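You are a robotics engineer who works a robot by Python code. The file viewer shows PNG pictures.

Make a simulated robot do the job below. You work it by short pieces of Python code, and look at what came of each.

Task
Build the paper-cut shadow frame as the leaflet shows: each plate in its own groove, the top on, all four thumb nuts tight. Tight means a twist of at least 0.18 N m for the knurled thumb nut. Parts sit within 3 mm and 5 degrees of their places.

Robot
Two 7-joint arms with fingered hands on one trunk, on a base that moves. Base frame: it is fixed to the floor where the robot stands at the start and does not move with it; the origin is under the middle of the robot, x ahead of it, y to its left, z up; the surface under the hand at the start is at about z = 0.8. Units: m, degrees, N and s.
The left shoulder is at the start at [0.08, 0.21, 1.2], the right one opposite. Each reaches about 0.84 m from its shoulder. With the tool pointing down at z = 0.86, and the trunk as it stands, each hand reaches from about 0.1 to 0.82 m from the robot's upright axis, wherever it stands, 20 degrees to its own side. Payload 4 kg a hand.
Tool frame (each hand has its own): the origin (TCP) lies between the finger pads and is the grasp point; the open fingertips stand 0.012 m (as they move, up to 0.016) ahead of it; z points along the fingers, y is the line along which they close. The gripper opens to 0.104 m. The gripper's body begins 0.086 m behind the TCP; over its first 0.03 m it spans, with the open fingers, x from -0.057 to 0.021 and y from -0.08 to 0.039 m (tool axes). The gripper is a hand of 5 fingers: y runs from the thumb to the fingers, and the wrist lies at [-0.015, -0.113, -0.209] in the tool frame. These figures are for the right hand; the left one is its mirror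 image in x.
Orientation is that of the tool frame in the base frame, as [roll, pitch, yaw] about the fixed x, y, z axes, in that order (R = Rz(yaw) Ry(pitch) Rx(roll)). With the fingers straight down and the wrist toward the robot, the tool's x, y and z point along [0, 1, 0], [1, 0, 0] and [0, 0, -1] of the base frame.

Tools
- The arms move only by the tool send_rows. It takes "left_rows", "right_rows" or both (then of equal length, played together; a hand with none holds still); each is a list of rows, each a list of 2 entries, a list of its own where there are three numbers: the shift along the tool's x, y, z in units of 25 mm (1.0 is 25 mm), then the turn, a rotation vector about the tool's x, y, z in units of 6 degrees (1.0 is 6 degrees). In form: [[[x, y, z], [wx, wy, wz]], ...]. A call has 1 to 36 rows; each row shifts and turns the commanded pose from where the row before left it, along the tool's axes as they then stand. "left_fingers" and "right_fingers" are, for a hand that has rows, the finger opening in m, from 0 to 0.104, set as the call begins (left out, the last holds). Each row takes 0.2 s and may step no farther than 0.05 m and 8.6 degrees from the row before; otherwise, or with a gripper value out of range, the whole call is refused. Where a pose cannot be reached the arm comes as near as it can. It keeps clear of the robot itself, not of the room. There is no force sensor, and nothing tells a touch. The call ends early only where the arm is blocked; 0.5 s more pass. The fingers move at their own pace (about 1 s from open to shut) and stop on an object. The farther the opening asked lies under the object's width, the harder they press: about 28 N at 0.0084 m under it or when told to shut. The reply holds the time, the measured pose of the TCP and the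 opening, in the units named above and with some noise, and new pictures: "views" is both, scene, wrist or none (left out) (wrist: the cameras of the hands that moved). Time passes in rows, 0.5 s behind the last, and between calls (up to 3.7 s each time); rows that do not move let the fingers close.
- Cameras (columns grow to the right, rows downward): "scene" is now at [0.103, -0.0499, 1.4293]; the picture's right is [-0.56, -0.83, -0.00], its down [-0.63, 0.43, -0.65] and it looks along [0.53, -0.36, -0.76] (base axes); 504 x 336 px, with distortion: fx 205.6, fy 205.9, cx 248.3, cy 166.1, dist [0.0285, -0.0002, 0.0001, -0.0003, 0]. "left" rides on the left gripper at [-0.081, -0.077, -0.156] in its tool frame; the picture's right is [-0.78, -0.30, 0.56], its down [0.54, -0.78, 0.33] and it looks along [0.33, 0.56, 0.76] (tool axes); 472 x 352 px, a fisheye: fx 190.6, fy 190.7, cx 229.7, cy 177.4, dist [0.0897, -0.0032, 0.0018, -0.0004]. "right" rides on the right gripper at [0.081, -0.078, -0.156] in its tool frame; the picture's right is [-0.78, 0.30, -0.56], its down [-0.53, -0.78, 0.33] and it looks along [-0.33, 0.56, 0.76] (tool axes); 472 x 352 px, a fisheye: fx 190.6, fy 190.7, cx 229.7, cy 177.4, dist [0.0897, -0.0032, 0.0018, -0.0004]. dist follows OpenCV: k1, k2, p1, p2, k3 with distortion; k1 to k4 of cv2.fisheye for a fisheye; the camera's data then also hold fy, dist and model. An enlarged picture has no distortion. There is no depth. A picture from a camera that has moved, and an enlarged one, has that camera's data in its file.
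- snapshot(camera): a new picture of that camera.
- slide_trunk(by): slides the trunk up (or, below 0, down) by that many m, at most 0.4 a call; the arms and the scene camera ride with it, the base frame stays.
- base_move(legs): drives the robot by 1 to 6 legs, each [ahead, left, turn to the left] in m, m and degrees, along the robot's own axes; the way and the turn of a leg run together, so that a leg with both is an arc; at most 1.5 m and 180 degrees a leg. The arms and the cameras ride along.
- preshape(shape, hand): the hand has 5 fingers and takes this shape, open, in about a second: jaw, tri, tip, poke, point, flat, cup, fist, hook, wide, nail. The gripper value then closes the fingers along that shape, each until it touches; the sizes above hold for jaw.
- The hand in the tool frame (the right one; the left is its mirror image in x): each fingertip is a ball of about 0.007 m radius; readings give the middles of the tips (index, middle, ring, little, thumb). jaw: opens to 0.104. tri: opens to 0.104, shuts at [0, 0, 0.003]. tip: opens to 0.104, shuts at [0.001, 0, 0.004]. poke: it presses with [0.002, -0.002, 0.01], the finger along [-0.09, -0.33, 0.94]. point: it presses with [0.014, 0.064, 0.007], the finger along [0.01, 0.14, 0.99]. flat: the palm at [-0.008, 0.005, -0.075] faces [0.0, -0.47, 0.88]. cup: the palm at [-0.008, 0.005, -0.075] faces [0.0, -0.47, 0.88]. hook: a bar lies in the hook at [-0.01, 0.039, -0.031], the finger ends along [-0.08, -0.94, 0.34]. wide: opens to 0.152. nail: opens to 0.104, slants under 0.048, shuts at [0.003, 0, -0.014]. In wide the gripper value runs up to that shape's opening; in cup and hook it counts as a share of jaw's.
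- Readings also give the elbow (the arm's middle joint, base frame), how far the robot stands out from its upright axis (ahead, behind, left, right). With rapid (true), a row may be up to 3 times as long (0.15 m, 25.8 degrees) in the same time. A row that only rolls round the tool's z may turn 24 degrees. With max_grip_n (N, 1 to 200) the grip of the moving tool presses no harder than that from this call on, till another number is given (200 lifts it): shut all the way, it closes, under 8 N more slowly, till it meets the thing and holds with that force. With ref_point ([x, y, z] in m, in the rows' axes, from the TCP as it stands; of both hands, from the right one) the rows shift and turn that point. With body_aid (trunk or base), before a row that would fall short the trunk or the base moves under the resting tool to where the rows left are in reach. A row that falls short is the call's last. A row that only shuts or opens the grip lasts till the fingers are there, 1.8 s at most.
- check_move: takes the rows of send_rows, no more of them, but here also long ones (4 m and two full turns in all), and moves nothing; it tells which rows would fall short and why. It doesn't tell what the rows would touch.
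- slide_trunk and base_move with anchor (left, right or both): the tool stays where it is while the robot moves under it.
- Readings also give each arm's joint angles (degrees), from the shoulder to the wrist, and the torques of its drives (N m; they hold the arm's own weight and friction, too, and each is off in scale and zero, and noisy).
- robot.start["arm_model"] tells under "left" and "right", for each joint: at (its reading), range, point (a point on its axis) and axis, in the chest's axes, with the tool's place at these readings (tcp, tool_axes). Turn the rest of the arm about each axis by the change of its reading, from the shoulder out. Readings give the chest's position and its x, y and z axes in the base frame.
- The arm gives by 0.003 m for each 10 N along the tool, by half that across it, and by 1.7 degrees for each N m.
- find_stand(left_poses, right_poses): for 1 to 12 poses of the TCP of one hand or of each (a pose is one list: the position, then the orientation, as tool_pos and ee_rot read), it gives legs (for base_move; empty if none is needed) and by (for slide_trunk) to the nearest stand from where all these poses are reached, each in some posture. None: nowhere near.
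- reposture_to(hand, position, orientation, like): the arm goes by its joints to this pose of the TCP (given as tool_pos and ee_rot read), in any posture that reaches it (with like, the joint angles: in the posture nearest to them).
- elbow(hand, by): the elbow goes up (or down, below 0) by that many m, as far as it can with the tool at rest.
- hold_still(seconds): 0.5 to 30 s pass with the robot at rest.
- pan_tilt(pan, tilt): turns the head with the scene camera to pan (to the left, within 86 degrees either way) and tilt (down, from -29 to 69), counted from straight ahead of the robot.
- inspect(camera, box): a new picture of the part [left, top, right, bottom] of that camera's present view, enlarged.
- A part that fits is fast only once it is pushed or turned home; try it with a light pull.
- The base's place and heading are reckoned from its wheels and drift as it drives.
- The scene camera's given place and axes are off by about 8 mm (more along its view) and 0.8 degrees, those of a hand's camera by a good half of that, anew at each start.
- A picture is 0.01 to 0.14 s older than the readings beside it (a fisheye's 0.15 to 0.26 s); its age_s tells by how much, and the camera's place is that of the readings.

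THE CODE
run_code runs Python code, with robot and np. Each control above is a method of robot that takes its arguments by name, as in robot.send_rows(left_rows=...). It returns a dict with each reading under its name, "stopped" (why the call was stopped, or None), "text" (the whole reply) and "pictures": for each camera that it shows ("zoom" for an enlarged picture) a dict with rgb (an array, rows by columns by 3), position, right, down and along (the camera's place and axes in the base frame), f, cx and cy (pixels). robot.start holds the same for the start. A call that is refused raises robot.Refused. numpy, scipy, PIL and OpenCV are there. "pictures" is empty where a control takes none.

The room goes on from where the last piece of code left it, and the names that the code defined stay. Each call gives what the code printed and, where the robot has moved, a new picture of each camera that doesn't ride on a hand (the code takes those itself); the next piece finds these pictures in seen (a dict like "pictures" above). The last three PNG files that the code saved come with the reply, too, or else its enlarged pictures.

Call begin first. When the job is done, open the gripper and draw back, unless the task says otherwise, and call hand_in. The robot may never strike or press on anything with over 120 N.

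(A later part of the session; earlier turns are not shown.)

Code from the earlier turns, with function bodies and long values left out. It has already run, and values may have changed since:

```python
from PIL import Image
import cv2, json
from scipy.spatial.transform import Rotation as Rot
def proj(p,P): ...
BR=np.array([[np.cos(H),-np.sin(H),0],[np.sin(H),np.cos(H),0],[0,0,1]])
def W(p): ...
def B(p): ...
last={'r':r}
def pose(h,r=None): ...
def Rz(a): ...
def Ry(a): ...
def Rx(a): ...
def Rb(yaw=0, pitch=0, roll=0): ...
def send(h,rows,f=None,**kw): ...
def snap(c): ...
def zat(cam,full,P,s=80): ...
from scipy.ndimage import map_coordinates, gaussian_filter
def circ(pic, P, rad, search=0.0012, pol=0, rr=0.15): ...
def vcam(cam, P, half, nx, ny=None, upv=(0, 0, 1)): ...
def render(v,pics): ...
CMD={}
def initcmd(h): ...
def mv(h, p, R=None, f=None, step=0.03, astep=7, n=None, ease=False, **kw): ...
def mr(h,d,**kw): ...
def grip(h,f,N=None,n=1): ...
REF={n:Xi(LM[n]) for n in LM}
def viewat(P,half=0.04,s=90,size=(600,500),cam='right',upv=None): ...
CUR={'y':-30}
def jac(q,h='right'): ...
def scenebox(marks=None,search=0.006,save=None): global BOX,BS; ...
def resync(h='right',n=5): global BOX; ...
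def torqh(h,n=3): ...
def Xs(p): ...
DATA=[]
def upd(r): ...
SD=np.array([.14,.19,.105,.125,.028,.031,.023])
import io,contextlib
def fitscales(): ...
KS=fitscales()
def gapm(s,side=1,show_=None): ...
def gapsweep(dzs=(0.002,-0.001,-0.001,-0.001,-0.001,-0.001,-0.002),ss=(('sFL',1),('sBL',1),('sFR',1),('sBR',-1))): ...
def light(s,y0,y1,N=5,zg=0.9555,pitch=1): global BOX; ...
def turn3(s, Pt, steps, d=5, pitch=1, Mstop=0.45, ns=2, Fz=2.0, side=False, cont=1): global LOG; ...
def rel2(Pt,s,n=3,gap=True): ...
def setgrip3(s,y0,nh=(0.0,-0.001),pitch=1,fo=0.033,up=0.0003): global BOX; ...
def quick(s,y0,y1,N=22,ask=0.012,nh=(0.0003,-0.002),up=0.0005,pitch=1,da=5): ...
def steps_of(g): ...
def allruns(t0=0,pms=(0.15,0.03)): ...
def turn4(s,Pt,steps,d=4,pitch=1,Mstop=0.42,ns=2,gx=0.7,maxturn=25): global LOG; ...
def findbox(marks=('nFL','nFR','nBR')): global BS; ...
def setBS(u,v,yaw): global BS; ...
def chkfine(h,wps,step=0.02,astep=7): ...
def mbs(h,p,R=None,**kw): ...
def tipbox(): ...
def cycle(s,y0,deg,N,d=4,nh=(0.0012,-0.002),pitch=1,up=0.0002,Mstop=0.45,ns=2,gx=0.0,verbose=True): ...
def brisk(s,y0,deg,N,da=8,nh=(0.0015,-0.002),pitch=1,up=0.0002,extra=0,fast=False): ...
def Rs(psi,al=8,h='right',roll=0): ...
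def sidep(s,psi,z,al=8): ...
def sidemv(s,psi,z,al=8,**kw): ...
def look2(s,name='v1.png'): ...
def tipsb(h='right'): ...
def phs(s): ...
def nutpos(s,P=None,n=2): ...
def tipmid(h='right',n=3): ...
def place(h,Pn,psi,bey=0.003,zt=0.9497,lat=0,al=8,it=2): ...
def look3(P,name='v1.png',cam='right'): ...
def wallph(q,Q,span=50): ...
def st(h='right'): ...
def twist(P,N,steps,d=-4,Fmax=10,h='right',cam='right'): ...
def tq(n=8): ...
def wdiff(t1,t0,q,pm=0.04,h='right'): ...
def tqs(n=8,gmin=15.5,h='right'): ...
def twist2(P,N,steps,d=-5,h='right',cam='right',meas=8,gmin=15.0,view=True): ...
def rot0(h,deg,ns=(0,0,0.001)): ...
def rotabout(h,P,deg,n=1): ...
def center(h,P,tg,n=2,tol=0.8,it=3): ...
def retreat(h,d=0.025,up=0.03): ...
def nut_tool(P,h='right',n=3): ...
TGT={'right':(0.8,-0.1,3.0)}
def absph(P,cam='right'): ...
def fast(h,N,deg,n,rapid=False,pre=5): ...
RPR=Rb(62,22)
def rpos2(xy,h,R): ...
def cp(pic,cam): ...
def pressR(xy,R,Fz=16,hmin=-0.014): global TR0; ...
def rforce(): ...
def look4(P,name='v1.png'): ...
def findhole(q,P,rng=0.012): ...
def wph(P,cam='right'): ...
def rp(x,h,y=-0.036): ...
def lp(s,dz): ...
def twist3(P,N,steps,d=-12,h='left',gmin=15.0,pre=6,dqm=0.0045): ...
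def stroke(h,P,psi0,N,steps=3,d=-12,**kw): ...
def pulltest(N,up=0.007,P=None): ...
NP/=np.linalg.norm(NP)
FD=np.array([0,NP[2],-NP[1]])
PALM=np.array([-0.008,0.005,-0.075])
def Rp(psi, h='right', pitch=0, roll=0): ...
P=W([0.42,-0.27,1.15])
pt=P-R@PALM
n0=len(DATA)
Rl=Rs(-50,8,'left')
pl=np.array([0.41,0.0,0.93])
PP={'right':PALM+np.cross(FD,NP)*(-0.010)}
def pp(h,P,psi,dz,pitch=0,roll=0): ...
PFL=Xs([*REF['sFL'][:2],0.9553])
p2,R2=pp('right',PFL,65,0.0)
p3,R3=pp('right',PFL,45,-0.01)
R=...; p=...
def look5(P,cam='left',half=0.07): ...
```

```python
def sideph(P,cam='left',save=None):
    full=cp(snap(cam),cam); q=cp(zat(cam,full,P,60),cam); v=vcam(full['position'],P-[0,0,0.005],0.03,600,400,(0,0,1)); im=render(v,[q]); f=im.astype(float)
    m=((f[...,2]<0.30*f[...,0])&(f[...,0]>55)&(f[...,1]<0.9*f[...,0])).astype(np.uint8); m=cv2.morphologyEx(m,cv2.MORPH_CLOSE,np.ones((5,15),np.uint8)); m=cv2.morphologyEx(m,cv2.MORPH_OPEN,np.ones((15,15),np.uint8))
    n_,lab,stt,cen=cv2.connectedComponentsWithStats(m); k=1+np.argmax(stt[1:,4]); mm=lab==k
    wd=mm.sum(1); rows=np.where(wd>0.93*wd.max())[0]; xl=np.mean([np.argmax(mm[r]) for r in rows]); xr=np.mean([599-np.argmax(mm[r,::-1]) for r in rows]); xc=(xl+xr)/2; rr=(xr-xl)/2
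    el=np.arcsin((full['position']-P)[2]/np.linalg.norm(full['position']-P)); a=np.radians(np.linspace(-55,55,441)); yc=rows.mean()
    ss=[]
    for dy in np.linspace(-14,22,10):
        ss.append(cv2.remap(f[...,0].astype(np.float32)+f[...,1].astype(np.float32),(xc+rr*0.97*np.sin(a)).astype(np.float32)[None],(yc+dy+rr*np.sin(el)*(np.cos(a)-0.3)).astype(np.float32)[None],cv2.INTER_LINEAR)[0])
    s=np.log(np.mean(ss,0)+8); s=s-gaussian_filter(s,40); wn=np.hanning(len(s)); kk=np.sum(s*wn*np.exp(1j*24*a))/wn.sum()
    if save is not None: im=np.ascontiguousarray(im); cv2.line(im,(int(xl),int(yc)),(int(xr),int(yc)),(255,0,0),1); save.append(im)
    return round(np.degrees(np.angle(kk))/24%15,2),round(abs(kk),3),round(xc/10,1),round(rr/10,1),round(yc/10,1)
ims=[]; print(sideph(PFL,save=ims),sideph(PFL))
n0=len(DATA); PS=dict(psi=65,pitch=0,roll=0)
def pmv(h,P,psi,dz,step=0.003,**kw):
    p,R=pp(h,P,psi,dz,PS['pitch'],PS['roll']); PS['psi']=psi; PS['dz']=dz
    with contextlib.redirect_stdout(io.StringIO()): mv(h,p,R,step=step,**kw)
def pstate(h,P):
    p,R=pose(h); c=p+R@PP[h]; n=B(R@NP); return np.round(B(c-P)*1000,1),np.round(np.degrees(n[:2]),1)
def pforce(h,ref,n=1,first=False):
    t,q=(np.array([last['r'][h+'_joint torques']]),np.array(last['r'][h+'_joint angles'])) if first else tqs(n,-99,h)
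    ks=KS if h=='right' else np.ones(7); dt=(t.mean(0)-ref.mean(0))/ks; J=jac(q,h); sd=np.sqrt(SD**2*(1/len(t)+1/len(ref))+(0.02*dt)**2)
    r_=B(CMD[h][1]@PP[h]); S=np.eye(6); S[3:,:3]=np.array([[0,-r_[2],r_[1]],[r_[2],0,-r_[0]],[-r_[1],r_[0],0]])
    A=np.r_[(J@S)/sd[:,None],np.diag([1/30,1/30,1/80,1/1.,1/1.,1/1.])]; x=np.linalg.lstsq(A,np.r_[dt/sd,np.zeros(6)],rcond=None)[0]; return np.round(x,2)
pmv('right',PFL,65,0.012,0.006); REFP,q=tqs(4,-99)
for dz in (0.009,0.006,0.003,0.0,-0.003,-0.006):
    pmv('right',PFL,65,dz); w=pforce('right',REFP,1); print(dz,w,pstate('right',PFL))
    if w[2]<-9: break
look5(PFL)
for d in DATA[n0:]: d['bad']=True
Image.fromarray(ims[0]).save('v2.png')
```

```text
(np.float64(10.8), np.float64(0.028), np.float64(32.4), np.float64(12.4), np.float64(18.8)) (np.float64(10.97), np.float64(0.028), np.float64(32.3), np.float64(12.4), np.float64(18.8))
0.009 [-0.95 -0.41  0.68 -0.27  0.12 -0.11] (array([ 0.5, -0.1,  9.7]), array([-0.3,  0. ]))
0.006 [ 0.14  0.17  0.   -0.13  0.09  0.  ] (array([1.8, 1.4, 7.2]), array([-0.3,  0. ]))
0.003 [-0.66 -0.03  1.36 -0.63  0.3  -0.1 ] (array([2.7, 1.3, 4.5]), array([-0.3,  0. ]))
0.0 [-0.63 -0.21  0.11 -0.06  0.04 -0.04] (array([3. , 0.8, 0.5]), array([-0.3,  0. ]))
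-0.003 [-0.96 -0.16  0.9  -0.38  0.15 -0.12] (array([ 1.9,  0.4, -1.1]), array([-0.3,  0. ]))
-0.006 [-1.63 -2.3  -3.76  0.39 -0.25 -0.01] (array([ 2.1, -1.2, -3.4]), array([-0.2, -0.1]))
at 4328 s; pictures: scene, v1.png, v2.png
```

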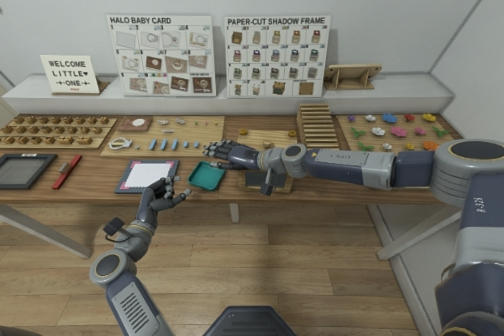

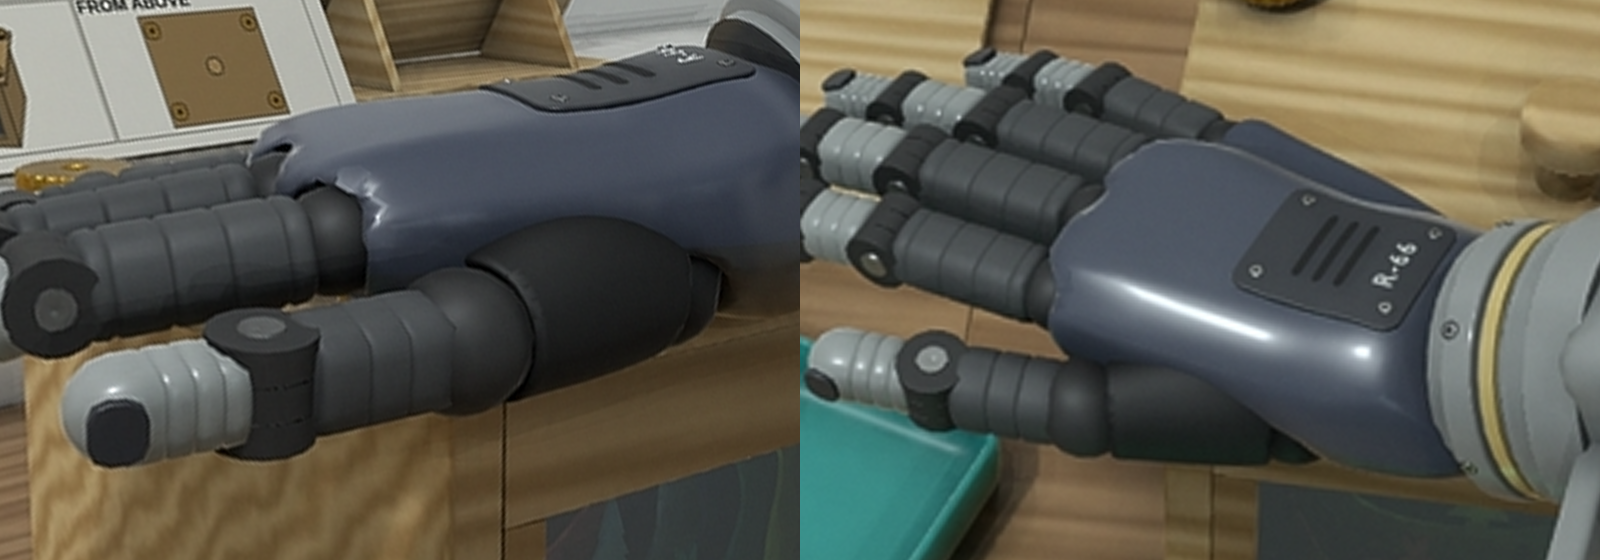

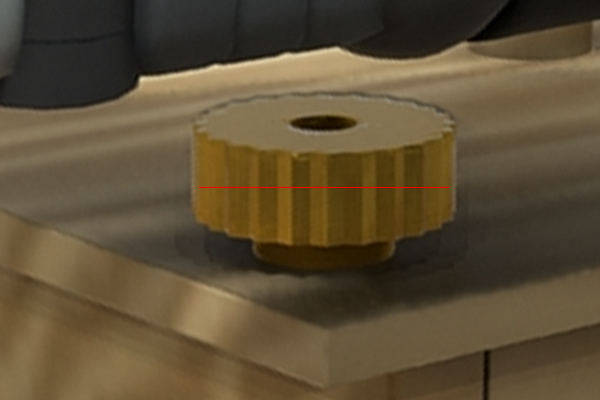

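```python
n0=len(DATA)
for dz in (-0.008,-0.010,-0.012,-0.014):
    pmv('right',PFL,65,dz); w=pforce('right',REFP,3); print(dz,w,'contact at',np.round(np.array([-w[4],w[3]])/w[2]*1000),pstate('right',PFL))
    if w[2]<-18: break
ft=np.array(last['r']['right_fingertips']); print(np.round(np.c_[(ft-PALM)@np.cross(FD,NP),(ft-PALM)@FD,(ft-PALM)@NP]*1000,1))
look5(PFL+W([0,-0.04,0])-W([0,0,0]),half=0.1)
c,_=viewat(PFL,0.06,160,(900,600),'right'); Image.fromarray(c).save('v2.png')
for d in DATA[n0:]: d['bad']=True
```

```text
-0.008 [-1.15 -0.77 -6.15 -0.3   0.07 -0.12] contact at [11. 49.] (array([ 2.8, -0.2, -4.4]), array([-0.1, -0.2]))
-0.01 [-0.96 -0.24 -8.35 -0.36  0.08 -0.11] contact at [10. 43.] (array([ 3.2,  0.1, -4.8]), array([-0.1, -0.2]))
-0.012 [ -0.65   0.31 -12.57  -0.63   0.17  -0.13] contact at [14. 50.] (array([ 2.6, -0.4, -5.6]), array([-0. , -0.3]))
-0.014 [ -0.38   0.3  -16.22  -0.43   0.1   -0.12] contact at [ 6. 27.] (array([ 3.5,  0.3, -6.2]), array([ 0.2, -0.4]))
[[ 19.7 104.8   0.1]
 [ -2.  115.5   1.9]
 [-24.4 105.5   2.3]
 [-46.9  80.7   0.8]
 [ 48.6  58.    1. ]]
at 4336 s; pictures: scene, v1.png, v2.png
```

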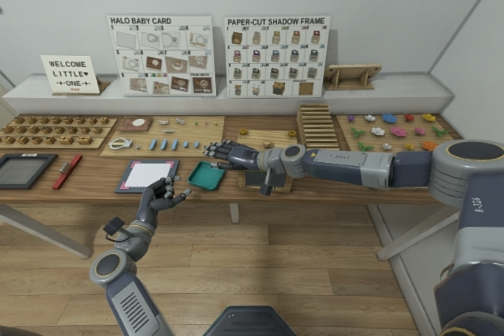

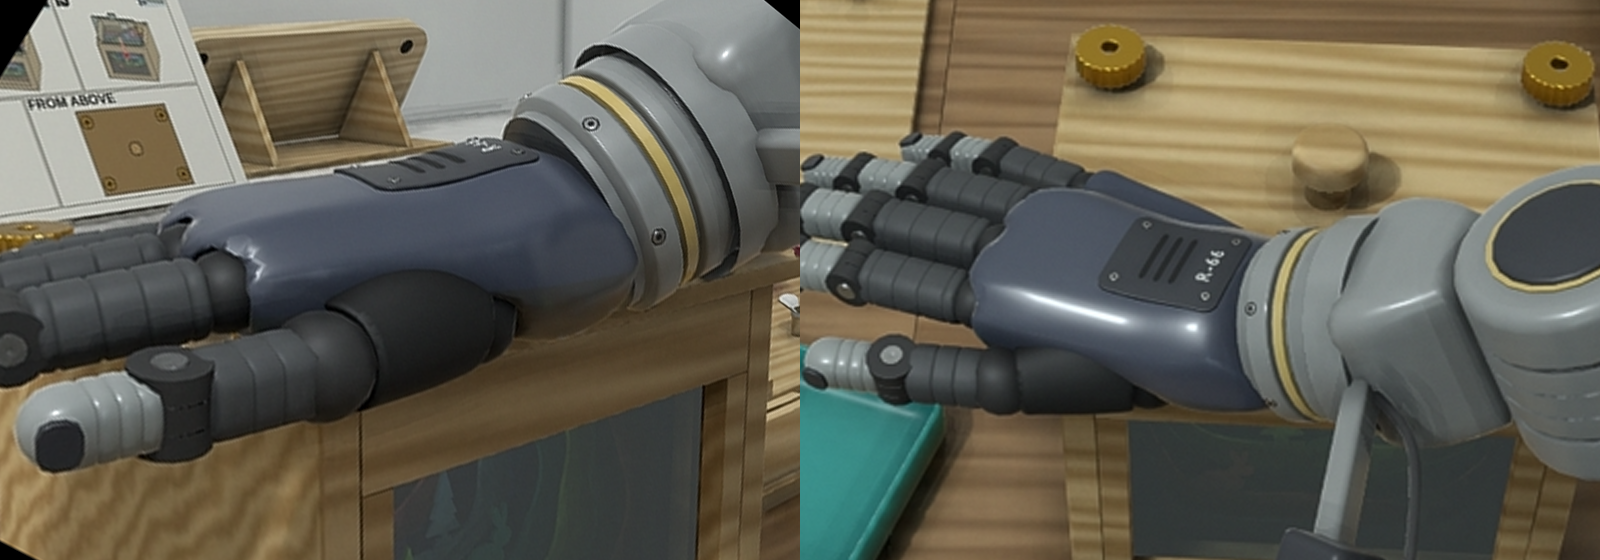

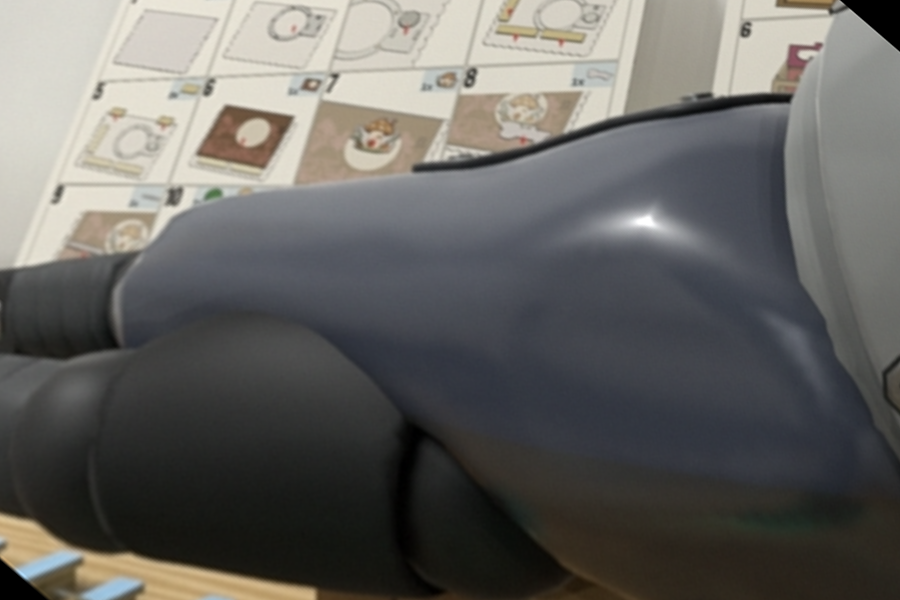

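```python
n0=len(DATA); OFF=np.array([-0.28,0.13])
def prep(w): return w,'contact at',np.round(np.array([-(w[4]-OFF[1]),w[3]-OFF[0]])/w[2]*1000)
for dz in (-0.017,-0.020,-0.023,-0.026):
    pmv('right',PFL,65,dz); w=pforce('right',REFP,2); print(dz,*prep(w),pstate('right',PFL))
    if w[2]<-34: break
look5(PFL+W([0,-0.04,0])-W([0,0,0]),half=0.1)
for d in DATA[n0:]: d['bad']=True
```

```text
-0.017 [ -0.81   0.15 -21.04  -0.63   0.21  -0.07] contact at [ 4. 17.] (array([ 3.4,  0.2, -6.5]), array([ 0.2, -0.5]))
-0.02 [ -2.02   0.13 -24.06  -0.71   0.21  -0.11] contact at [ 3. 18.] (array([ 2.9,  0. , -5. ]), array([ 0.2, -0.7]))
-0.023 [ -1.62   0.14 -29.54  -0.88   0.24  -0.12] contact at [ 4. 20.] (array([ 2.7,  0. , -5.1]), array([ 0.5, -0.9]))
-0.026 [ -1.64  -0.13 -35.37  -0.81   0.16  -0.12] contact at [ 1. 15.] (array([ 2.4,  0.4, -6.3]), array([ 0.5, -1. ]))
at 4343 s; pictures: scene, v1.png
```

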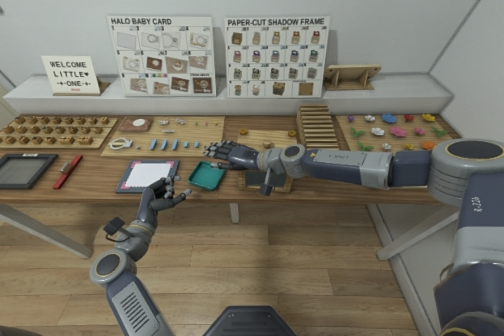

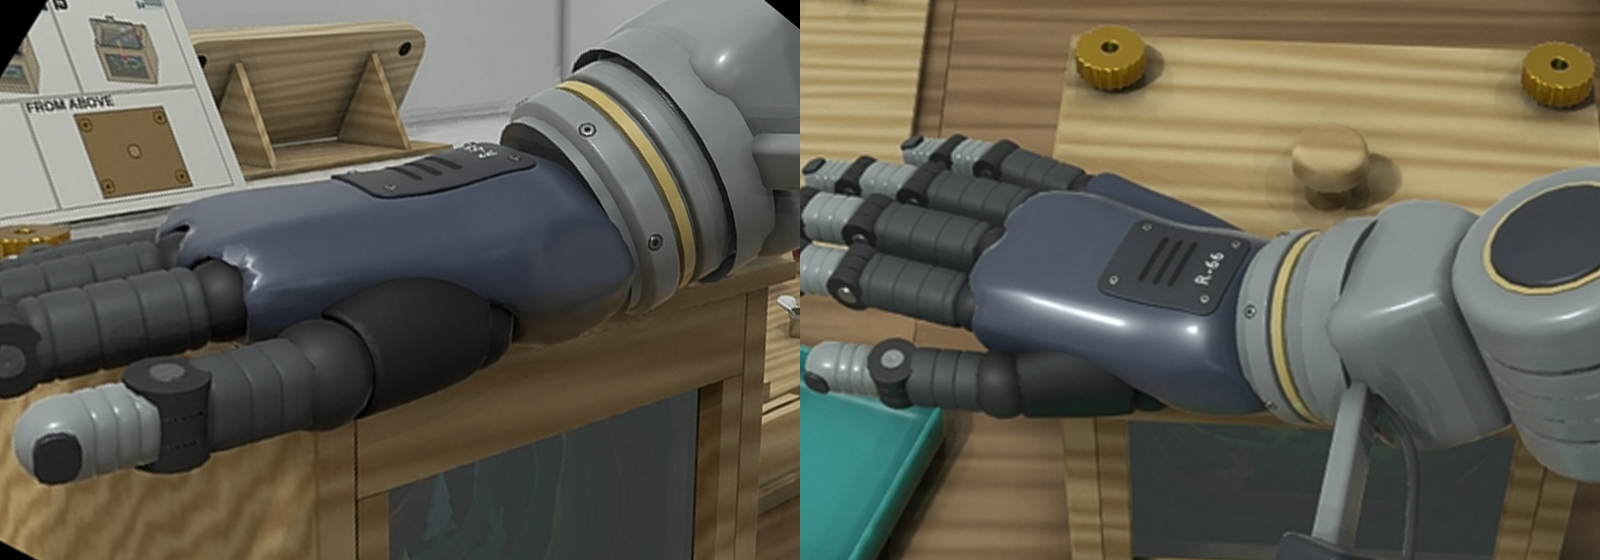

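```python
n0=len(DATA)
def prep(w):
    c=np.array([-(w[4]-OFF[1]),w[3]-OFF[0]])/w[2]*1000; a=np.radians(PS['psi']); return w,'along/lat',np.round([c[0]*np.cos(a)+c[1]*np.sin(a),-c[0]*np.sin(a)+c[1]*np.cos(a)])
for pt_ in (-0.8,-1.6,-2.4,-3.2):
    PS['pitch']=pt_; pmv('right',PFL,65,-0.026); w=pforce('right',REFP,3); print(pt_,*prep(w),pstate('right',PFL))
for d in DATA[n0:]: d['bad']=True
```

```text
-0.8 [ -2.25  -1.16 -36.28  -0.76   0.14  -0.1 ] along/lat [12.  5.] (array([ 2.3,  0.1, -6.5]), array([ 0.7, -0.6]))
Traceback (most recent call last):
  File "code281", line 5, in <module>
    PS['pitch']=pt_; pmv('right',PFL,65,-0.026); w=pforce('right',REFP,3); print(pt_,*prep(w),pstate('right',PFL))
                     ~~~^^^^^^^^^^^^^^^^^^^^^^^
  File "code278", line 17, in pmv
    with contextlib.redirect_stdout(io.StringIO()): mv(h,p,R,step=step,**kw)
                                                    ~~^^^^^^^^^^^^^^^^^^^^^^
  File "code33", line 17, in mv
    if r['stopped']: initcmd(h); raise RuntimeError('stopped')
                                 ^^^^^^^^^^^^^^^^^^^^^^^^^^^^^
RuntimeError: stopped
at 4345 s; pictures: scene
```

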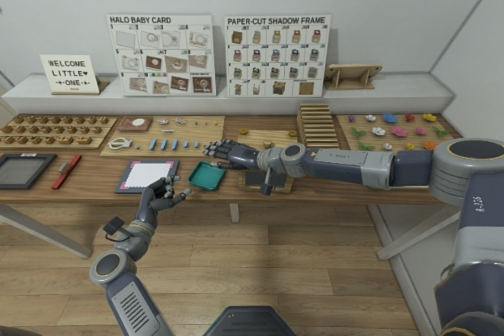

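```python
print(last['r']['stopped']); print(last['r']['text'][:900])
n0=len(DATA)
w=pforce('right',REFP,2); print(*prep(w),pstate('right',PFL))
for d in DATA[n0:]: d['bad']=True
```

```text
stopped in row 1 (right hand): the arm was blocked; the commanded pose is now the measured one
time: 4345.2
left_tool_pos: [0.3788, -0.1629, 0.9305]
left_ee_rot: [-178.9, 82.1, 107.2]
left_gripper_width: 0.0429
left_shape: tip
left_fingertips: [[0.0001, 0.028, 0.0043], [0.0087, -0.0042, -0.0469], [0.0249, -0.0069, -0.0541], [0.0359, -0.0075, -0.0614], [0.0001, -0.0295, 0.0031]]
left_joint angles: [76.6, -30.0, -33.8, 113.9, 67.5, -59.0, -2.9]
left_joint torques: [0.81, -2.46, -1.73, 5.97, 1.12, 0.05, -0.21]
left_elbow: [-0.0662, -0.1128, 0.9348]
right_tool_pos: [0.4077, -0.3164, 0.8813]
right_ee_rot: [152.3, 1.1, 131.5]
right_gripper_width: 0.0
right_shape: flat
right_fingertips: [[0.0106, 0.0954, -0.0249], [-0.01, 0.106, -0.0189], [-0.0324, 0.097, -0.0233], [-0.0549, 0.0758, -0.0363], [0.0406, 0.0557, -0.0468]]
right_joint angles: [27.8, 79.1, -113.3, 79.6, -13.3, 8.2, 90.9]
right_joint torques: [-1.42, 9.61, 2.42, -1.0, -0.13, -0.54, -0.33]
right_elbow: [0.044, -0.6156, 1.1381]

[-1.12 -0.53 -5.15 -0.29  0.09 -0.2 ] along/lat [-2.  8.] (array([ 4.5,  0.4, -5.8]), array([ 0.7, -0.6]))
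at 4346 s; pictures: scene
```

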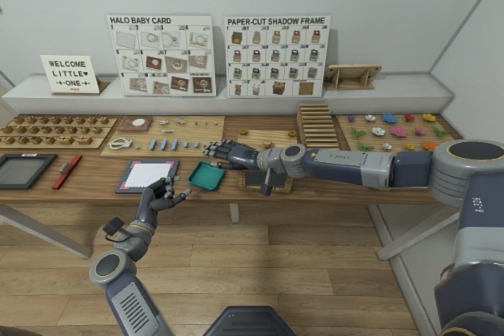

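```python
n0=len(DATA)
PS.update(pitch=-1.6,roll=0.9)
pmv('right',PFL,65,0.004); resync('right',3); pmv('right',PFL,65,0.004); REFP,q=tqs(4,-99); OFF=np.zeros(2)
pmv('right',PFL,65,-0.012); pmv('right',PFL,65,-0.022)
for pt_,rl in ((-1.6,0.9),(-2.4,0.9),(-3.2,0.9)):
    PS.update(pitch=pt_,roll=rl); pmv('right',PFL,65,-0.022); w=pforce('right',REFP,3); print(pt_,rl,*prep(w),pstate('right',PFL))
for d in DATA[n0:]: d['bad']=True
```

```text
resync [-1.1  2.  -2.6] [ 0.15 -0.22 -0.13]
Traceback (most recent call last):
  File "code283", line 4, in <module>
    pmv('right',PFL,65,-0.012); pmv('right',PFL,65,-0.022)
                                ~~~^^^^^^^^^^^^^^^^^^^^^^^
  File "code278", line 17, in pmv
    with contextlib.redirect_stdout(io.StringIO()): mv(h,p,R,step=step,**kw)
                                                    ~~^^^^^^^^^^^^^^^^^^^^^^
  File "code33", line 17, in mv
    if r['stopped']: initcmd(h); raise RuntimeError('stopped')
                                 ^^^^^^^^^^^^^^^^^^^^^^^^^^^^^
RuntimeError: stopped
at 4354 s; pictures: scene
```

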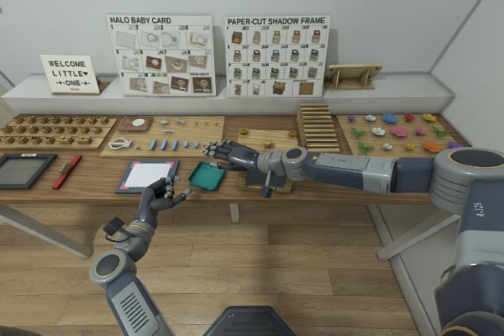

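```python
n0=len(DATA)
pmv('right',PFL,65,0.004); resync('right',3); pmv('right',PFL,65,0.004); REFP,q=tqs(4,-99)
pmv('right',PFL,65,-0.010)
print(pstate('right',PFL))
def presto(h,P,psi,F,emax=0.0165):
    for i in range(8):
        e=pose(h)[0][2]-CMD[h][0][2]; w=pforce(h,REFP,1)
        if -w[2]>F or e>emax-0.001: break
        pmv(h,P,psi,PS['dz']-min(0.004,emax-e),step=0.002)
    print(' press dz %.1f e %.1f F %.1f'%(PS['dz']*1000,e*1000,w[2]))
presto('right',PFL,65,30)
for pt_,rl in ((-1.6,0.9),(-2.4,0.9),(-3.2,0.9)):
    PS.update(pitch=pt_,roll=rl); pmv('right',PFL,65,PS['dz']); w=pforce('right',REFP,3); print(pt_,rl,*prep(w),pstate('right',PFL))
for d in DATA[n0:]: d['bad']=True
```

```text
resync [ 0.8  0.2 -1.1] [-0.15  0.01 -0.12]
(array([-0.1, -1.4, -3.2]), array([0.1, 1.5]))
Traceback (most recent call last):
  File "code284", line 11, in <module>
    presto('right',PFL,65,30)
    ~~~~~~^^^^^^^^^^^^^^^^^^^
  File "code284", line 9, in presto
    pmv(h,P,psi,PS['dz']-min(0.004,emax-e),step=0.002)
    ~~~^^^^^^^^^^^^^^^^^^^^^^^^^^^^^^^^^^^^^^^^^^^^^^^
  File "code278", line 17, in pmv
    with contextlib.redirect_stdout(io.StringIO()): mv(h,p,R,step=step,**kw)
                                                    ~~^^^^^^^^^^^^^^^^^^^^^^
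  File "code33", line 17, in mv
    if r['stopped']: initcmd(h); raise RuntimeError('stopped')
                                 ^^^^^^^^^^^^^^^^^^^^^^^^^^^^^
RuntimeError: stopped
at 4366 s; pictures: scene
```

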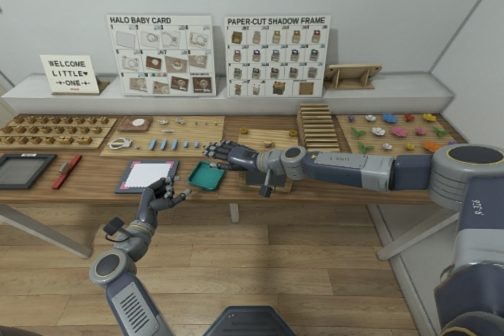

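```python
print(last['r']['stopped'],PS)
for d in DATA[-9:]:
    print(round(d['time'],1),np.round(d['t'],1))
for d in DATA[n0:]: d['bad']=True
print(pstate('right',PFL))
n0=len(DATA)
pmv('right',PFL,65,0.028,0.006); resync('right',2)
for d in DATA[n0:]: d['bad']=True
ims=[]; print(sideph(PFL,save=ims)); Image.fromarray(ims[0]).save('v2.png')
print(robot.start['arm_model']['right'].keys() if hasattr(robot.start['arm_model']['right'],'keys') else robot.start['arm_model']['right'])
print(last['r']['text'][900:1800])
```

```text
stopped in row 3 (right hand): the arm was blocked; the commanded pose is now the measured one {'psi': 65, 'pitch': -1.6, 'roll': 0.9, 'dz': -0.022000000000000002}
4358.6 [-2.2 10.6  4.7  0.4  0.1 -0.1 -0.4]
4359.1 [-2.2 10.7  4.5  0.2  0.  -0.1 -0.3]
4360.5 [-2.1  8.3 -0.5 -0.4 -0.2 -0.3 -0.3]
4361.0 [-1.8  7.9  0.1 -0.5 -0.2 -0.2 -0.3]
4361.7 [-2.7  6.  -2.4 -1.9 -0.4 -0.2 -0.4]
4362.2 [-2.3  6.1 -2.8 -0.9 -0.4 -0.2 -0.4]
4363.1 [-2.6  3.8 -6.  -1.8 -0.7 -0.2 -0.5]
4364.1 [-2.3  9.2  2.  -0.3 -0.1 -0.2 -0.3]
4365.5 [-1.8 10.1  4.2  0.4 -0.1 -0.1 -0.4]
(array([ 1.8,  1.4, -6.1]), array([0.4, 0.7]))
 resync [ 1.  -1.1  1.2] [ 0.55 -0.17 -0.33]
(np.float64(11.33), np.float64(0.024), np.float64(30.7), np.float64(12.3), np.float64(17.9))
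dict_keys(['at', 'range', 'point', 'axis', 'slides', 'tcp', 'tool_axes'])
trunk travel left (down, up): [-0.563, 0.277]
robot x, y, heading: [-0.1143, -0.1495, -23.5]
stands out: [0.622, 0.27, 0.316, 0.447]
chest position: [-0.1132, -0.1495, 1.1878]
chest axes: [[0.9158, -0.4015, -0.0022], [0.4015, 0.9158, 0.0003], [0.0019, -0.0012, 1.0]]
head pan, tilt: [0.1, 50.0]
at 4368 s; pictures: scene, v2.png
```

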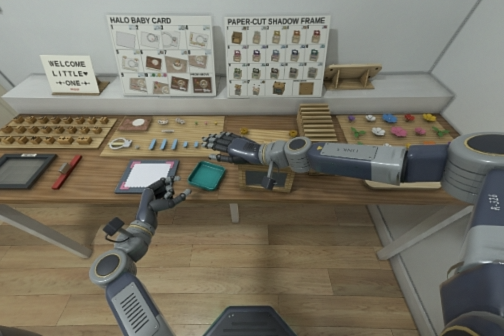

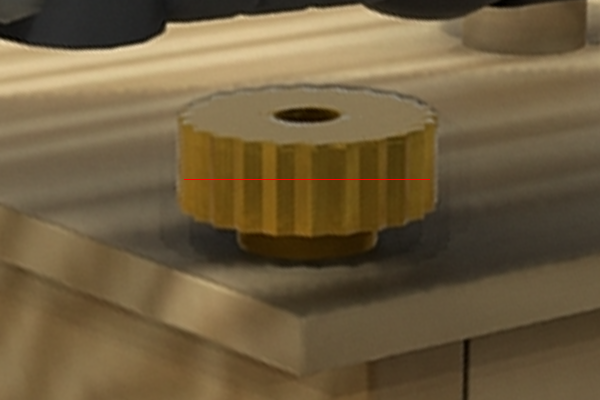

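```python
am=robot.start['arm_model']['right']; print({k:np.round(np.array(am[k],float),3).tolist() for k in ('at','range','point','axis','tcp')})
print(B(np.array([-0.1143,-0.1495,0])))
```

```text
{'at': [71.8, 68.97, -27.2, 101.97, 65.03, -115.39, 1.72], 'range': [[-107.0, 107.0], [-66.0, 124.0], [-147.0, 147.0], [2.0, 147.0], [-164.0, 164.0], [-115.0, 115.0], [-172.0, 172.0]], 'point': [[0.077, -0.208, 0.071], [0.077, -0.208, 0.001], [0.104, -0.288, -0.031], [0.154, -0.471, -0.123], [0.19, -0.45, -0.034], [0.284, -0.444, 0.147], [0.327, -0.444, 0.091]], 'axis': [[0.002, -0.002, -1.0], [-0.95, -0.312, -0.002], [0.292, -0.887, -0.356], [-0.795, -0.433, 0.426], [0.46, 0.029, 0.888], [0.024, -1.0, 0.02], [0.605, -0.001, -0.796]], 'tcp': [0.399, -0.43, -0.062]}
[-0.0449 -0.1828  0.    ]
at 4368 s; pictures: none, as the robot has not moved
```

```python
def pturn(h,P,d,n=None):
    psi0=PS['psi']; n=n or int(np.ceil(abs(d)/6)); rows=[]; p0,R0=CMD[h]
    for i in range(1,n+1):
        p1,R1=pp(h,P,psi0+d*i/n,PS['dz'],PS['pitch'],PS['roll']); rows.append([list(R0.T@(p1-p0)/0.025),list(np.degrees(Rot.from_matrix(R0.T@R1).as_rotvec())/6)]); p0,R0=p1,R1
    r=send(h,rows); PS['psi']=psi0+d
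    if r['stopped']: initcmd(h); raise RuntimeError('stopped')
    CMD[h]=(p0,R0)
n0=len(DATA)
PS.update(pitch=-1.0,roll=0.9)
pmv('right',PFL,70,0.028); pmv('right',PFL,66,0.028); a0=sideph(PFL)
pmv('right',PFL,66,0.002,0.008); REFP,q=tqs(3,-99); print(pstate('right',PFL))
pmv('right',PFL,66,-0.010)
presto('right',PFL,66,30,0.0145); w=pforce('right',REFP,2); print(*prep(w),pstate('right',PFL))
try:
    pturn('right',PFL,-12); w=pforce('right',REFP,first=True); print(*prep(w),pstate('right',PFL)); w=pforce('right',REFP,2); print(*prep(w),pstate('right',PFL))
finally:
    pmv('right',PFL,PS['psi'],0.028,0.008)
ims=[]; print(a0,sideph(PFL,save=ims)); Image.fromarray(ims[0]).save('v2.png')
for d in DATA[n0:]: d['bad']=True
```

```text
(array([-1.8, -0.2,  1.2]), array([-0.3,  1.6]))
 press dz -19.8 e 14.6 F -30.3
[ -0.21   0.42 -31.01  -0.43   0.02   0.07] along/lat [13.  5.] (array([-1.6,  0.4, -5.2]), array([0.3, 0.9]))
[ -1.97   0.35 -33.41   1.83  -1.7   -0.35] along/lat [-74.   9.] (array([-2.7,  1.1, -6.2]), array([0.2, 0.3]))
[ -0.76   0.4  -33.73   1.96  -1.68  -0.16] along/lat [-76.   6.] (array([-3. ,  1.2, -6.1]), array([0.4, 0.3]))
(np.float64(10.66), np.float64(0.036), np.float64(30.7), np.float64(12.3), np.float64(17.8)) (np.float64(10.77), np.float64(0.035), np.float64(30.6), np.float64(12.3), np.float64(18.2))
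at 4382 s; pictures: scene, v2.png
```

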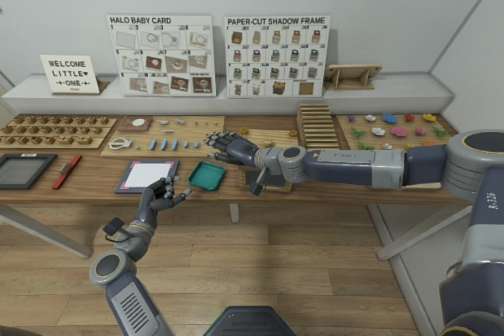

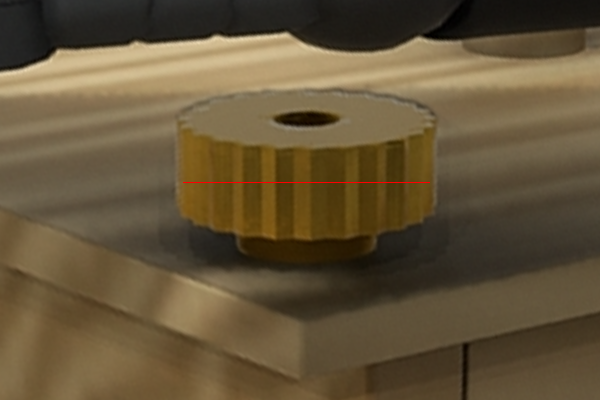

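```python
n0=len(DATA)
pmv('right',PFL,55,0.10,0.02)
tgt=rpos2((0,-0.036),0.10,RPR)
mbs('right',B(tgt),RPR,step=0.02); upd(robot.preshape(shape='poke',hand='right')); resync('right',2)
print(scenebox(['sFL','sBL'],0.008)); PFL=Xs([*REF['sFL'][:2],0.9553]); PFL[2]=0.9555; PBL=Xs([*REF['sBL'][:2],0.9553]); PBL[2]=0.9555
mbs('right',B(rpos2((0,-0.036),0.012,RPR)),RPR,step=0.015); resync('right',2)
rp(0,0.006); TR0,q=torqh('right',2)
with contextlib.redirect_stdout(io.StringIO()): rp(0,-0.004); rp(0,-0.010); rp(0,-0.0135)
print(rforce(),np.round(B(pose('right')[0]-CMD['right'][0])*1000,1))
R=Rs(-66,8,'left'); CUR['psi']=-66
mbs('left',[0.43,-0.04,0.98],R,step=0.02); grip('left',0.042,12,2)
mbs('left',B(np.array([PFL[0],PFL[1],0.956])-R[:,2]*0.035),R,step=0.015); resync('left',3)
mbs('left',B(np.array([PFL[0],PFL[1],0.9525])-R[:,2]*0.003),R,step=0.008); rot0('left',-4)
TGT['left']=(-1.3,0.0,1.5)
center('left',PFL,TGT['left'],tol=0.8,it=4); print(np.round(B(tipmid('left',2)-PFL)*1000,1)); look4(PFL)
for d in DATA[n0:]: d['bad']=True
```

```text
resync [-1.8 -0.5  0.7] [ 0.45 -0.41 -0.2 ]
(array([ 552.1, -249.5,  952.8]), np.float64(-5.62), 2)
 resync [ 1.1  0.8 -3. ] [ 0.45 -0.41 -0.2 ]
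[  3.4   3.4 -20.2] [-0.5 -0.2 12.7]
 resync [-0.4 -1.1 -0.6] [-0.1   0.05 -0.2 ]
  nut in tool [ 0.5 -1.3  6. ] err [ 0.2 -4.4 -2.4]
  nut in tool [-0.3 -0.5  3. ] err [-0.  -1.4 -1.2]
  nut in tool [-0.1  1.4  3.1] err [ 1.8 -0.9 -1.4]
  nut in tool [-1.5  0.   0.2] err [-0.4  1.2  0.4]
[ 2.9 -2.1 -6.6]
at 4413 s; pictures: scene, v1.png
```

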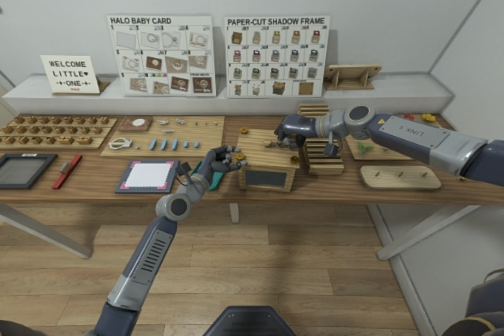

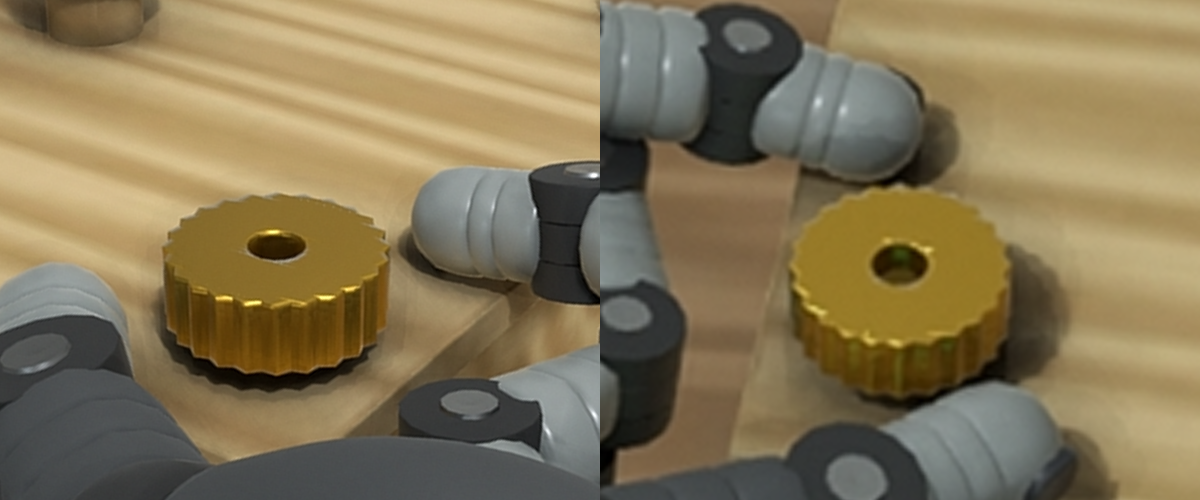

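```python
def pull2(N,P,steps=6,st_=0.0015,pre=7):
    p00=CMD['left'][0].copy(); R=CMD['left'][1]
    mv('left',p00+[0,0,0.004],R,step=0.002); ref,qq=tqs(4,-99,'left'); mv('left',p00,R,step=0.004)
    def rel():
        full=cp(snap('left'),'left'); Pp=P+(CMD['left'][0]-p00); q=cp(zat('left',full,Pp,64),'left'); Q,s0=findhole(q,Pp); Q=circ(q,Q,0.0032,0.001,0,0.04)[0]; Q=circ(q,Q,0.0032,0.0005,0,0.04)[0]
        d=Q-q['position']; el=-np.arctan2(d[2],np.hypot(d[0],d[1])); return el*np.linalg.norm(Pp-q['position'])/np.cos(el)*1000
    grip('left',0.0,N,pre); h0=rel(); S0=wph(P,'scene')[3]
    try:
        for i in range(steps+1):
            if i: mv('left',p00+[0,0,st_*i],R,step=0.002)
            t1=np.array([last['r']['left_joint torques']]); g,ft=st('left'); f=wdiff(t1,ref,qq,h='left',pm=0.15)[0][:3]
            h=rel()-h0; S=wph(P,'scene')[3]
            print(i,'F',f,'gap %.1f'%g,'x',np.round(ft[:,0],1),'hand-nut %.1f'%h,'nut',np.round(B(S-S0)*1000,1)[:2])
            if g<14 or h>6: break
    finally:
        grip('left',0.042,N,4); mv('left',p00,R,step=0.004)
n0=len(DATA)
mr('left',[0,0,0.0005],step=0.002)
with contextlib.redirect_stdout(io.StringIO()) as f_: pull2(16,PFL)
print('\n'.join(l for l in f_.getvalue().split('\n') if 'weak' not in l))
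for d in DATA[n0:]: d['bad']=True
```

```text
0 F [3.8  1.01 0.24] gap 20.6 x [-0.1 -1.4] hand-nut -0.0 nut [-0.  0.]
1 F [-4.62  2.78  0.06] gap 20.1 x [-1.2 -1.4] hand-nut 0.5 nut [0. 0.]
2 F [-4.52  4.02  4.18] gap 19.1 x [-2.6 -0.9] hand-nut 0.7 nut [0. 0.]
3 F [3.72 3.02 4.52] gap 18.0 x [-1.4  0. ] hand-nut 1.6 nut [-0.   0.1]
4 F [-3.32  3.68  7.17] gap 18.4 x [0. 0.] hand-nut 2.7 nut [-0.   0.1]
5 F [-0.53  4.58  9.55] gap 18.5 x [0.  0.8] hand-nut 3.3 nut [ 0.1 -0. ]
6 F [-12.39   6.88   8.69] gap 15.0 x [-0.8  0.7] hand-nut 5.8 nut [ 0.1 -0. ]
at 4425 s; pictures: scene, 12222_zoom.png, 12225_zoom.png, 12227_zoom.png
```

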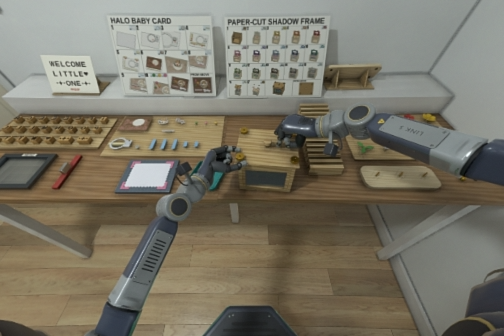

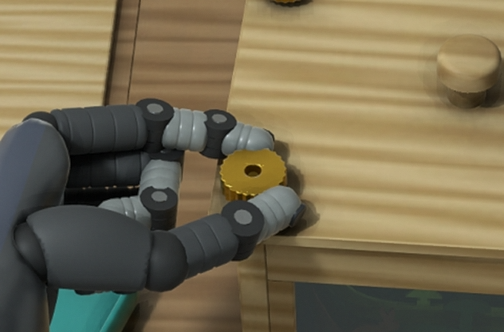

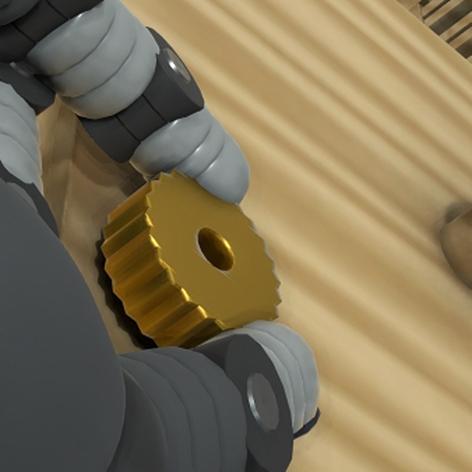

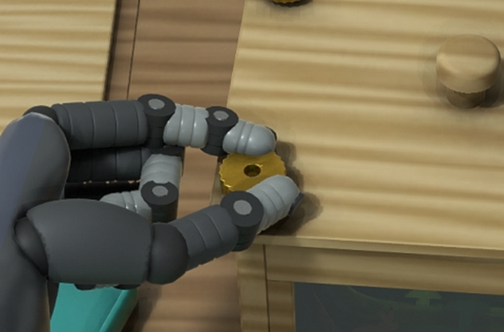

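```python
n0=len(DATA)
rot0('left',4); rot0('left',-4)
with contextlib.redirect_stdout(io.StringIO()): center('left',PFL,(-1.0,0,1.5),tol=0.8,it=4)
ref,qq=tqs(4,-99,'left'); print('free',[wdiff(ref[i:i+1],ref,qq,h='left',pm=0.15)[0][:3].tolist() for i in range(4)]); a0=absph(PFL,'left')
try:
    for f in (0.024,0.0205,0.017):
        grip('left',f,200,5)
        for i in range(4):
            t,q=tqs(1,-99,'left'); g,ft=st('left')
            print(f,'w %.1f'%(last['r']['left_gripper_width']*1000),'gap %.1f'%g,np.round(ft,1).tolist(),wdiff(t,ref,qq,h='left',pm=0.15)[0][[0,1,2,5]])
            if g<14.5 or np.abs(ft[:,0]).max()>4: raise RuntimeError('sink')
    look4(PFL)
except RuntimeError as e: print(e); look4(PFL)
finally: grip('left',0.042,200,4)
print(a0,absph(PFL,'left'))
for d in DATA[n0:]: d['bad']=True
```

```text
free [[7.68, -2.71, -0.11], [-6.69, 1.95, -0.62], [0.26, 0.08, 0.7], [-1.25, 0.69, 0.03]]
0.024 w 24.4 gap 23.6 [[0.3, 16.8, 3.4], [-1.0, -20.8, 3.1]] [-1.41  0.94  0.15  0.29]
0.024 w 24.4 gap 23.6 [[0.3, 16.8, 3.4], [-1.0, -20.8, 3.1]] [-2.68  1.04  0.7   0.3 ]
0.024 w 24.4 gap 23.6 [[0.3, 16.8, 3.4], [-1.0, -20.8, 3.1]] [-0.53  1.62 -0.08 -0.32]
0.024 w 24.4 gap 23.6 [[0.3, 16.8, 3.4], [-1.0, -20.8, 3.1]] [ 1.59  0.09  0.24 -0.31]
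0.0205 w 22.0 gap 21.5 [[-1.5, 14.7, 3.8], [-1.0, -20.8, 3.1]] [-1.69  1.51  1.05 -0.01]
0.0205 w 22.0 gap 21.5 [[-1.5, 14.7, 3.8], [-1.0, -20.8, 3.1]] [-7.03  1.5   0.09  0.85]
0.0205 w 21.3 gap 20.4 [[-1.5, 14.7, 3.8], [-1.3, -19.7, 2.9]] [-3.75  2.09  0.52  0.41]
0.0205 w 22.2 gap 20.4 [[-1.5, 14.7, 3.8], [-1.3, -19.7, 2.9]] [ 0.88  0.59  1.01 -0.18]
0.017 w 17.7 gap 20.1 [[-0.9, 14.4, 4.4], [-1.3, -19.7, 2.9]] [-2.69  0.19  1.13  0.36]
0.017 w 17.7 gap 20.1 [[-0.9, 14.4, 4.4], [-1.3, -19.7, 2.9]] [0.19 0.63 1.5  0.04]
0.017 w 17.8 gap 20.1 [[-0.9, 14.4, 4.4], [-1.3, -19.7, 2.9]] [-1.7  -0.8   0.62  0.53]
0.017 w 17.8 gap 20.1 [[-0.9, 14.4, 4.4], [-1.3, -19.7, 2.9]] [-0.48  0.07  1.1   0.03]
3.1334780846782166 3.0129304415696936
at 4448 s; pictures: scene, v1.png
```

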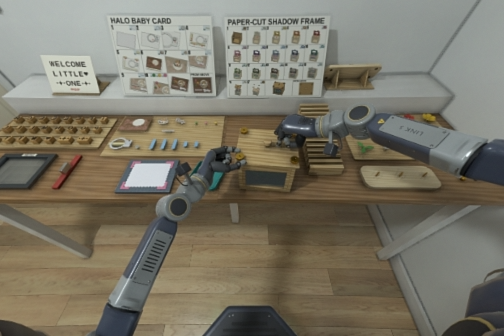

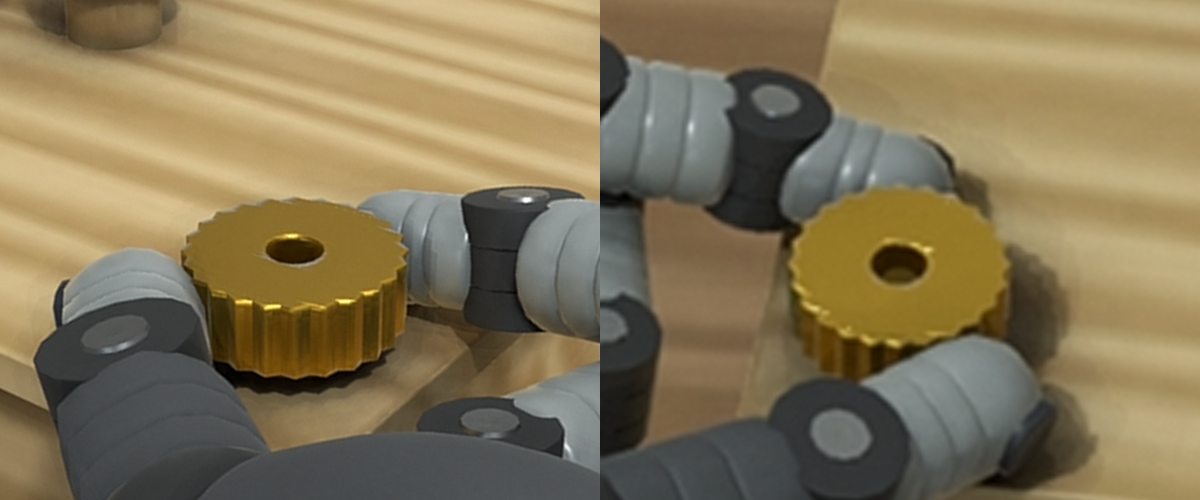

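```python
n0=len(DATA)
try:
    for f in (0.017,0.0135,0.010,0.0065):
        grip('left',f,200,5)
        for i in range(3):
            t,q=tqs(1,-99,'left'); g,ft=st('left')
            print(f,'w %.1f'%(last['r']['left_gripper_width']*1000),'gap %.1f'%g,np.round(ft,1).tolist(),wdiff(t,ref,qq,h='left',pm=0.15)[0][[0,1,2,5]])
            if g<14.5 or np.abs(ft[:,0]).max()>4: raise RuntimeError('sink')
    look4(PFL)
except RuntimeError as e: print(e); look4(PFL)
finally: grip('left',0.042,200,4)
print(a0,absph(PFL,'left'))
for d in DATA[n0:]: d['bad']=True
```

```text
0.017 w 23.0 gap 18.3 [[-1.0, 14.7, 3.3], [-1.0, -17.5, 1.4]] [ 0.84  2.89 -0.2  -0.21]
0.017 w 23.5 gap 18.4 [[-2.0, 14.8, 3.3], [-1.0, -17.5, 1.4]] [ 1.73 -0.18  1.43  0.56]
0.017 w 23.2 gap 18.4 [[-2.0, 14.8, 3.3], [-1.0, -17.5, 1.4]] [ 6.87  1.42  0.6  -0.95]
0.0135 w 22.3 gap 17.3 [[-0.9, 13.8, 2.0], [-1.0, -17.5, 1.4]] [ 2.06  1.63 -1.13 -0.11]
0.0135 w 22.3 gap 17.3 [[-0.9, 13.8, 2.0], [-1.0, -17.5, 1.4]] [-1.    3.88 -0.42  0.03]
0.0135 w 22.3 gap 17.3 [[-0.9, 13.8, 2.0], [-1.0, -17.5, 1.4]] [ 0.44  3.11 -0.63  0.04]
0.01 w 22.3 gap 17.3 [[-0.9, 13.8, 2.0], [-1.0, -17.5, 1.4]] [-0.78  2.56 -0.27  0.27]
0.01 w 22.3 gap 18.7 [[-1.4, 15.2, 2.5], [-1.0, -17.5, 1.4]] [ 5.06  0.78 -0.15 -0.35]
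0.01 w 22.3 gap 17.5 [[-1.0, 14.0, 2.0], [-1.0, -17.5, 1.4]] [ 1.07  1.95 -1.06 -0.05]
0.0065 w 22.3 gap 17.5 [[-1.0, 14.0, 2.0], [-1.0, -17.5, 1.4]] [-1.42  3.08 -2.03  0.24]
0.0065 w 22.3 gap 17.5 [[-1.0, 14.0, 2.0], [-1.0, -17.5, 1.4]] [ 4.18  1.51 -1.65 -0.38]
0.0065 w 22.3 gap 17.5 [[-1.0, 14.0, 2.0], [-1.0, -17.5, 1.4]] [-2.91  2.24 -2.27  0.74]
3.1334780846782166 3.975404629980659
at 4461 s; pictures: scene, v1.png
```

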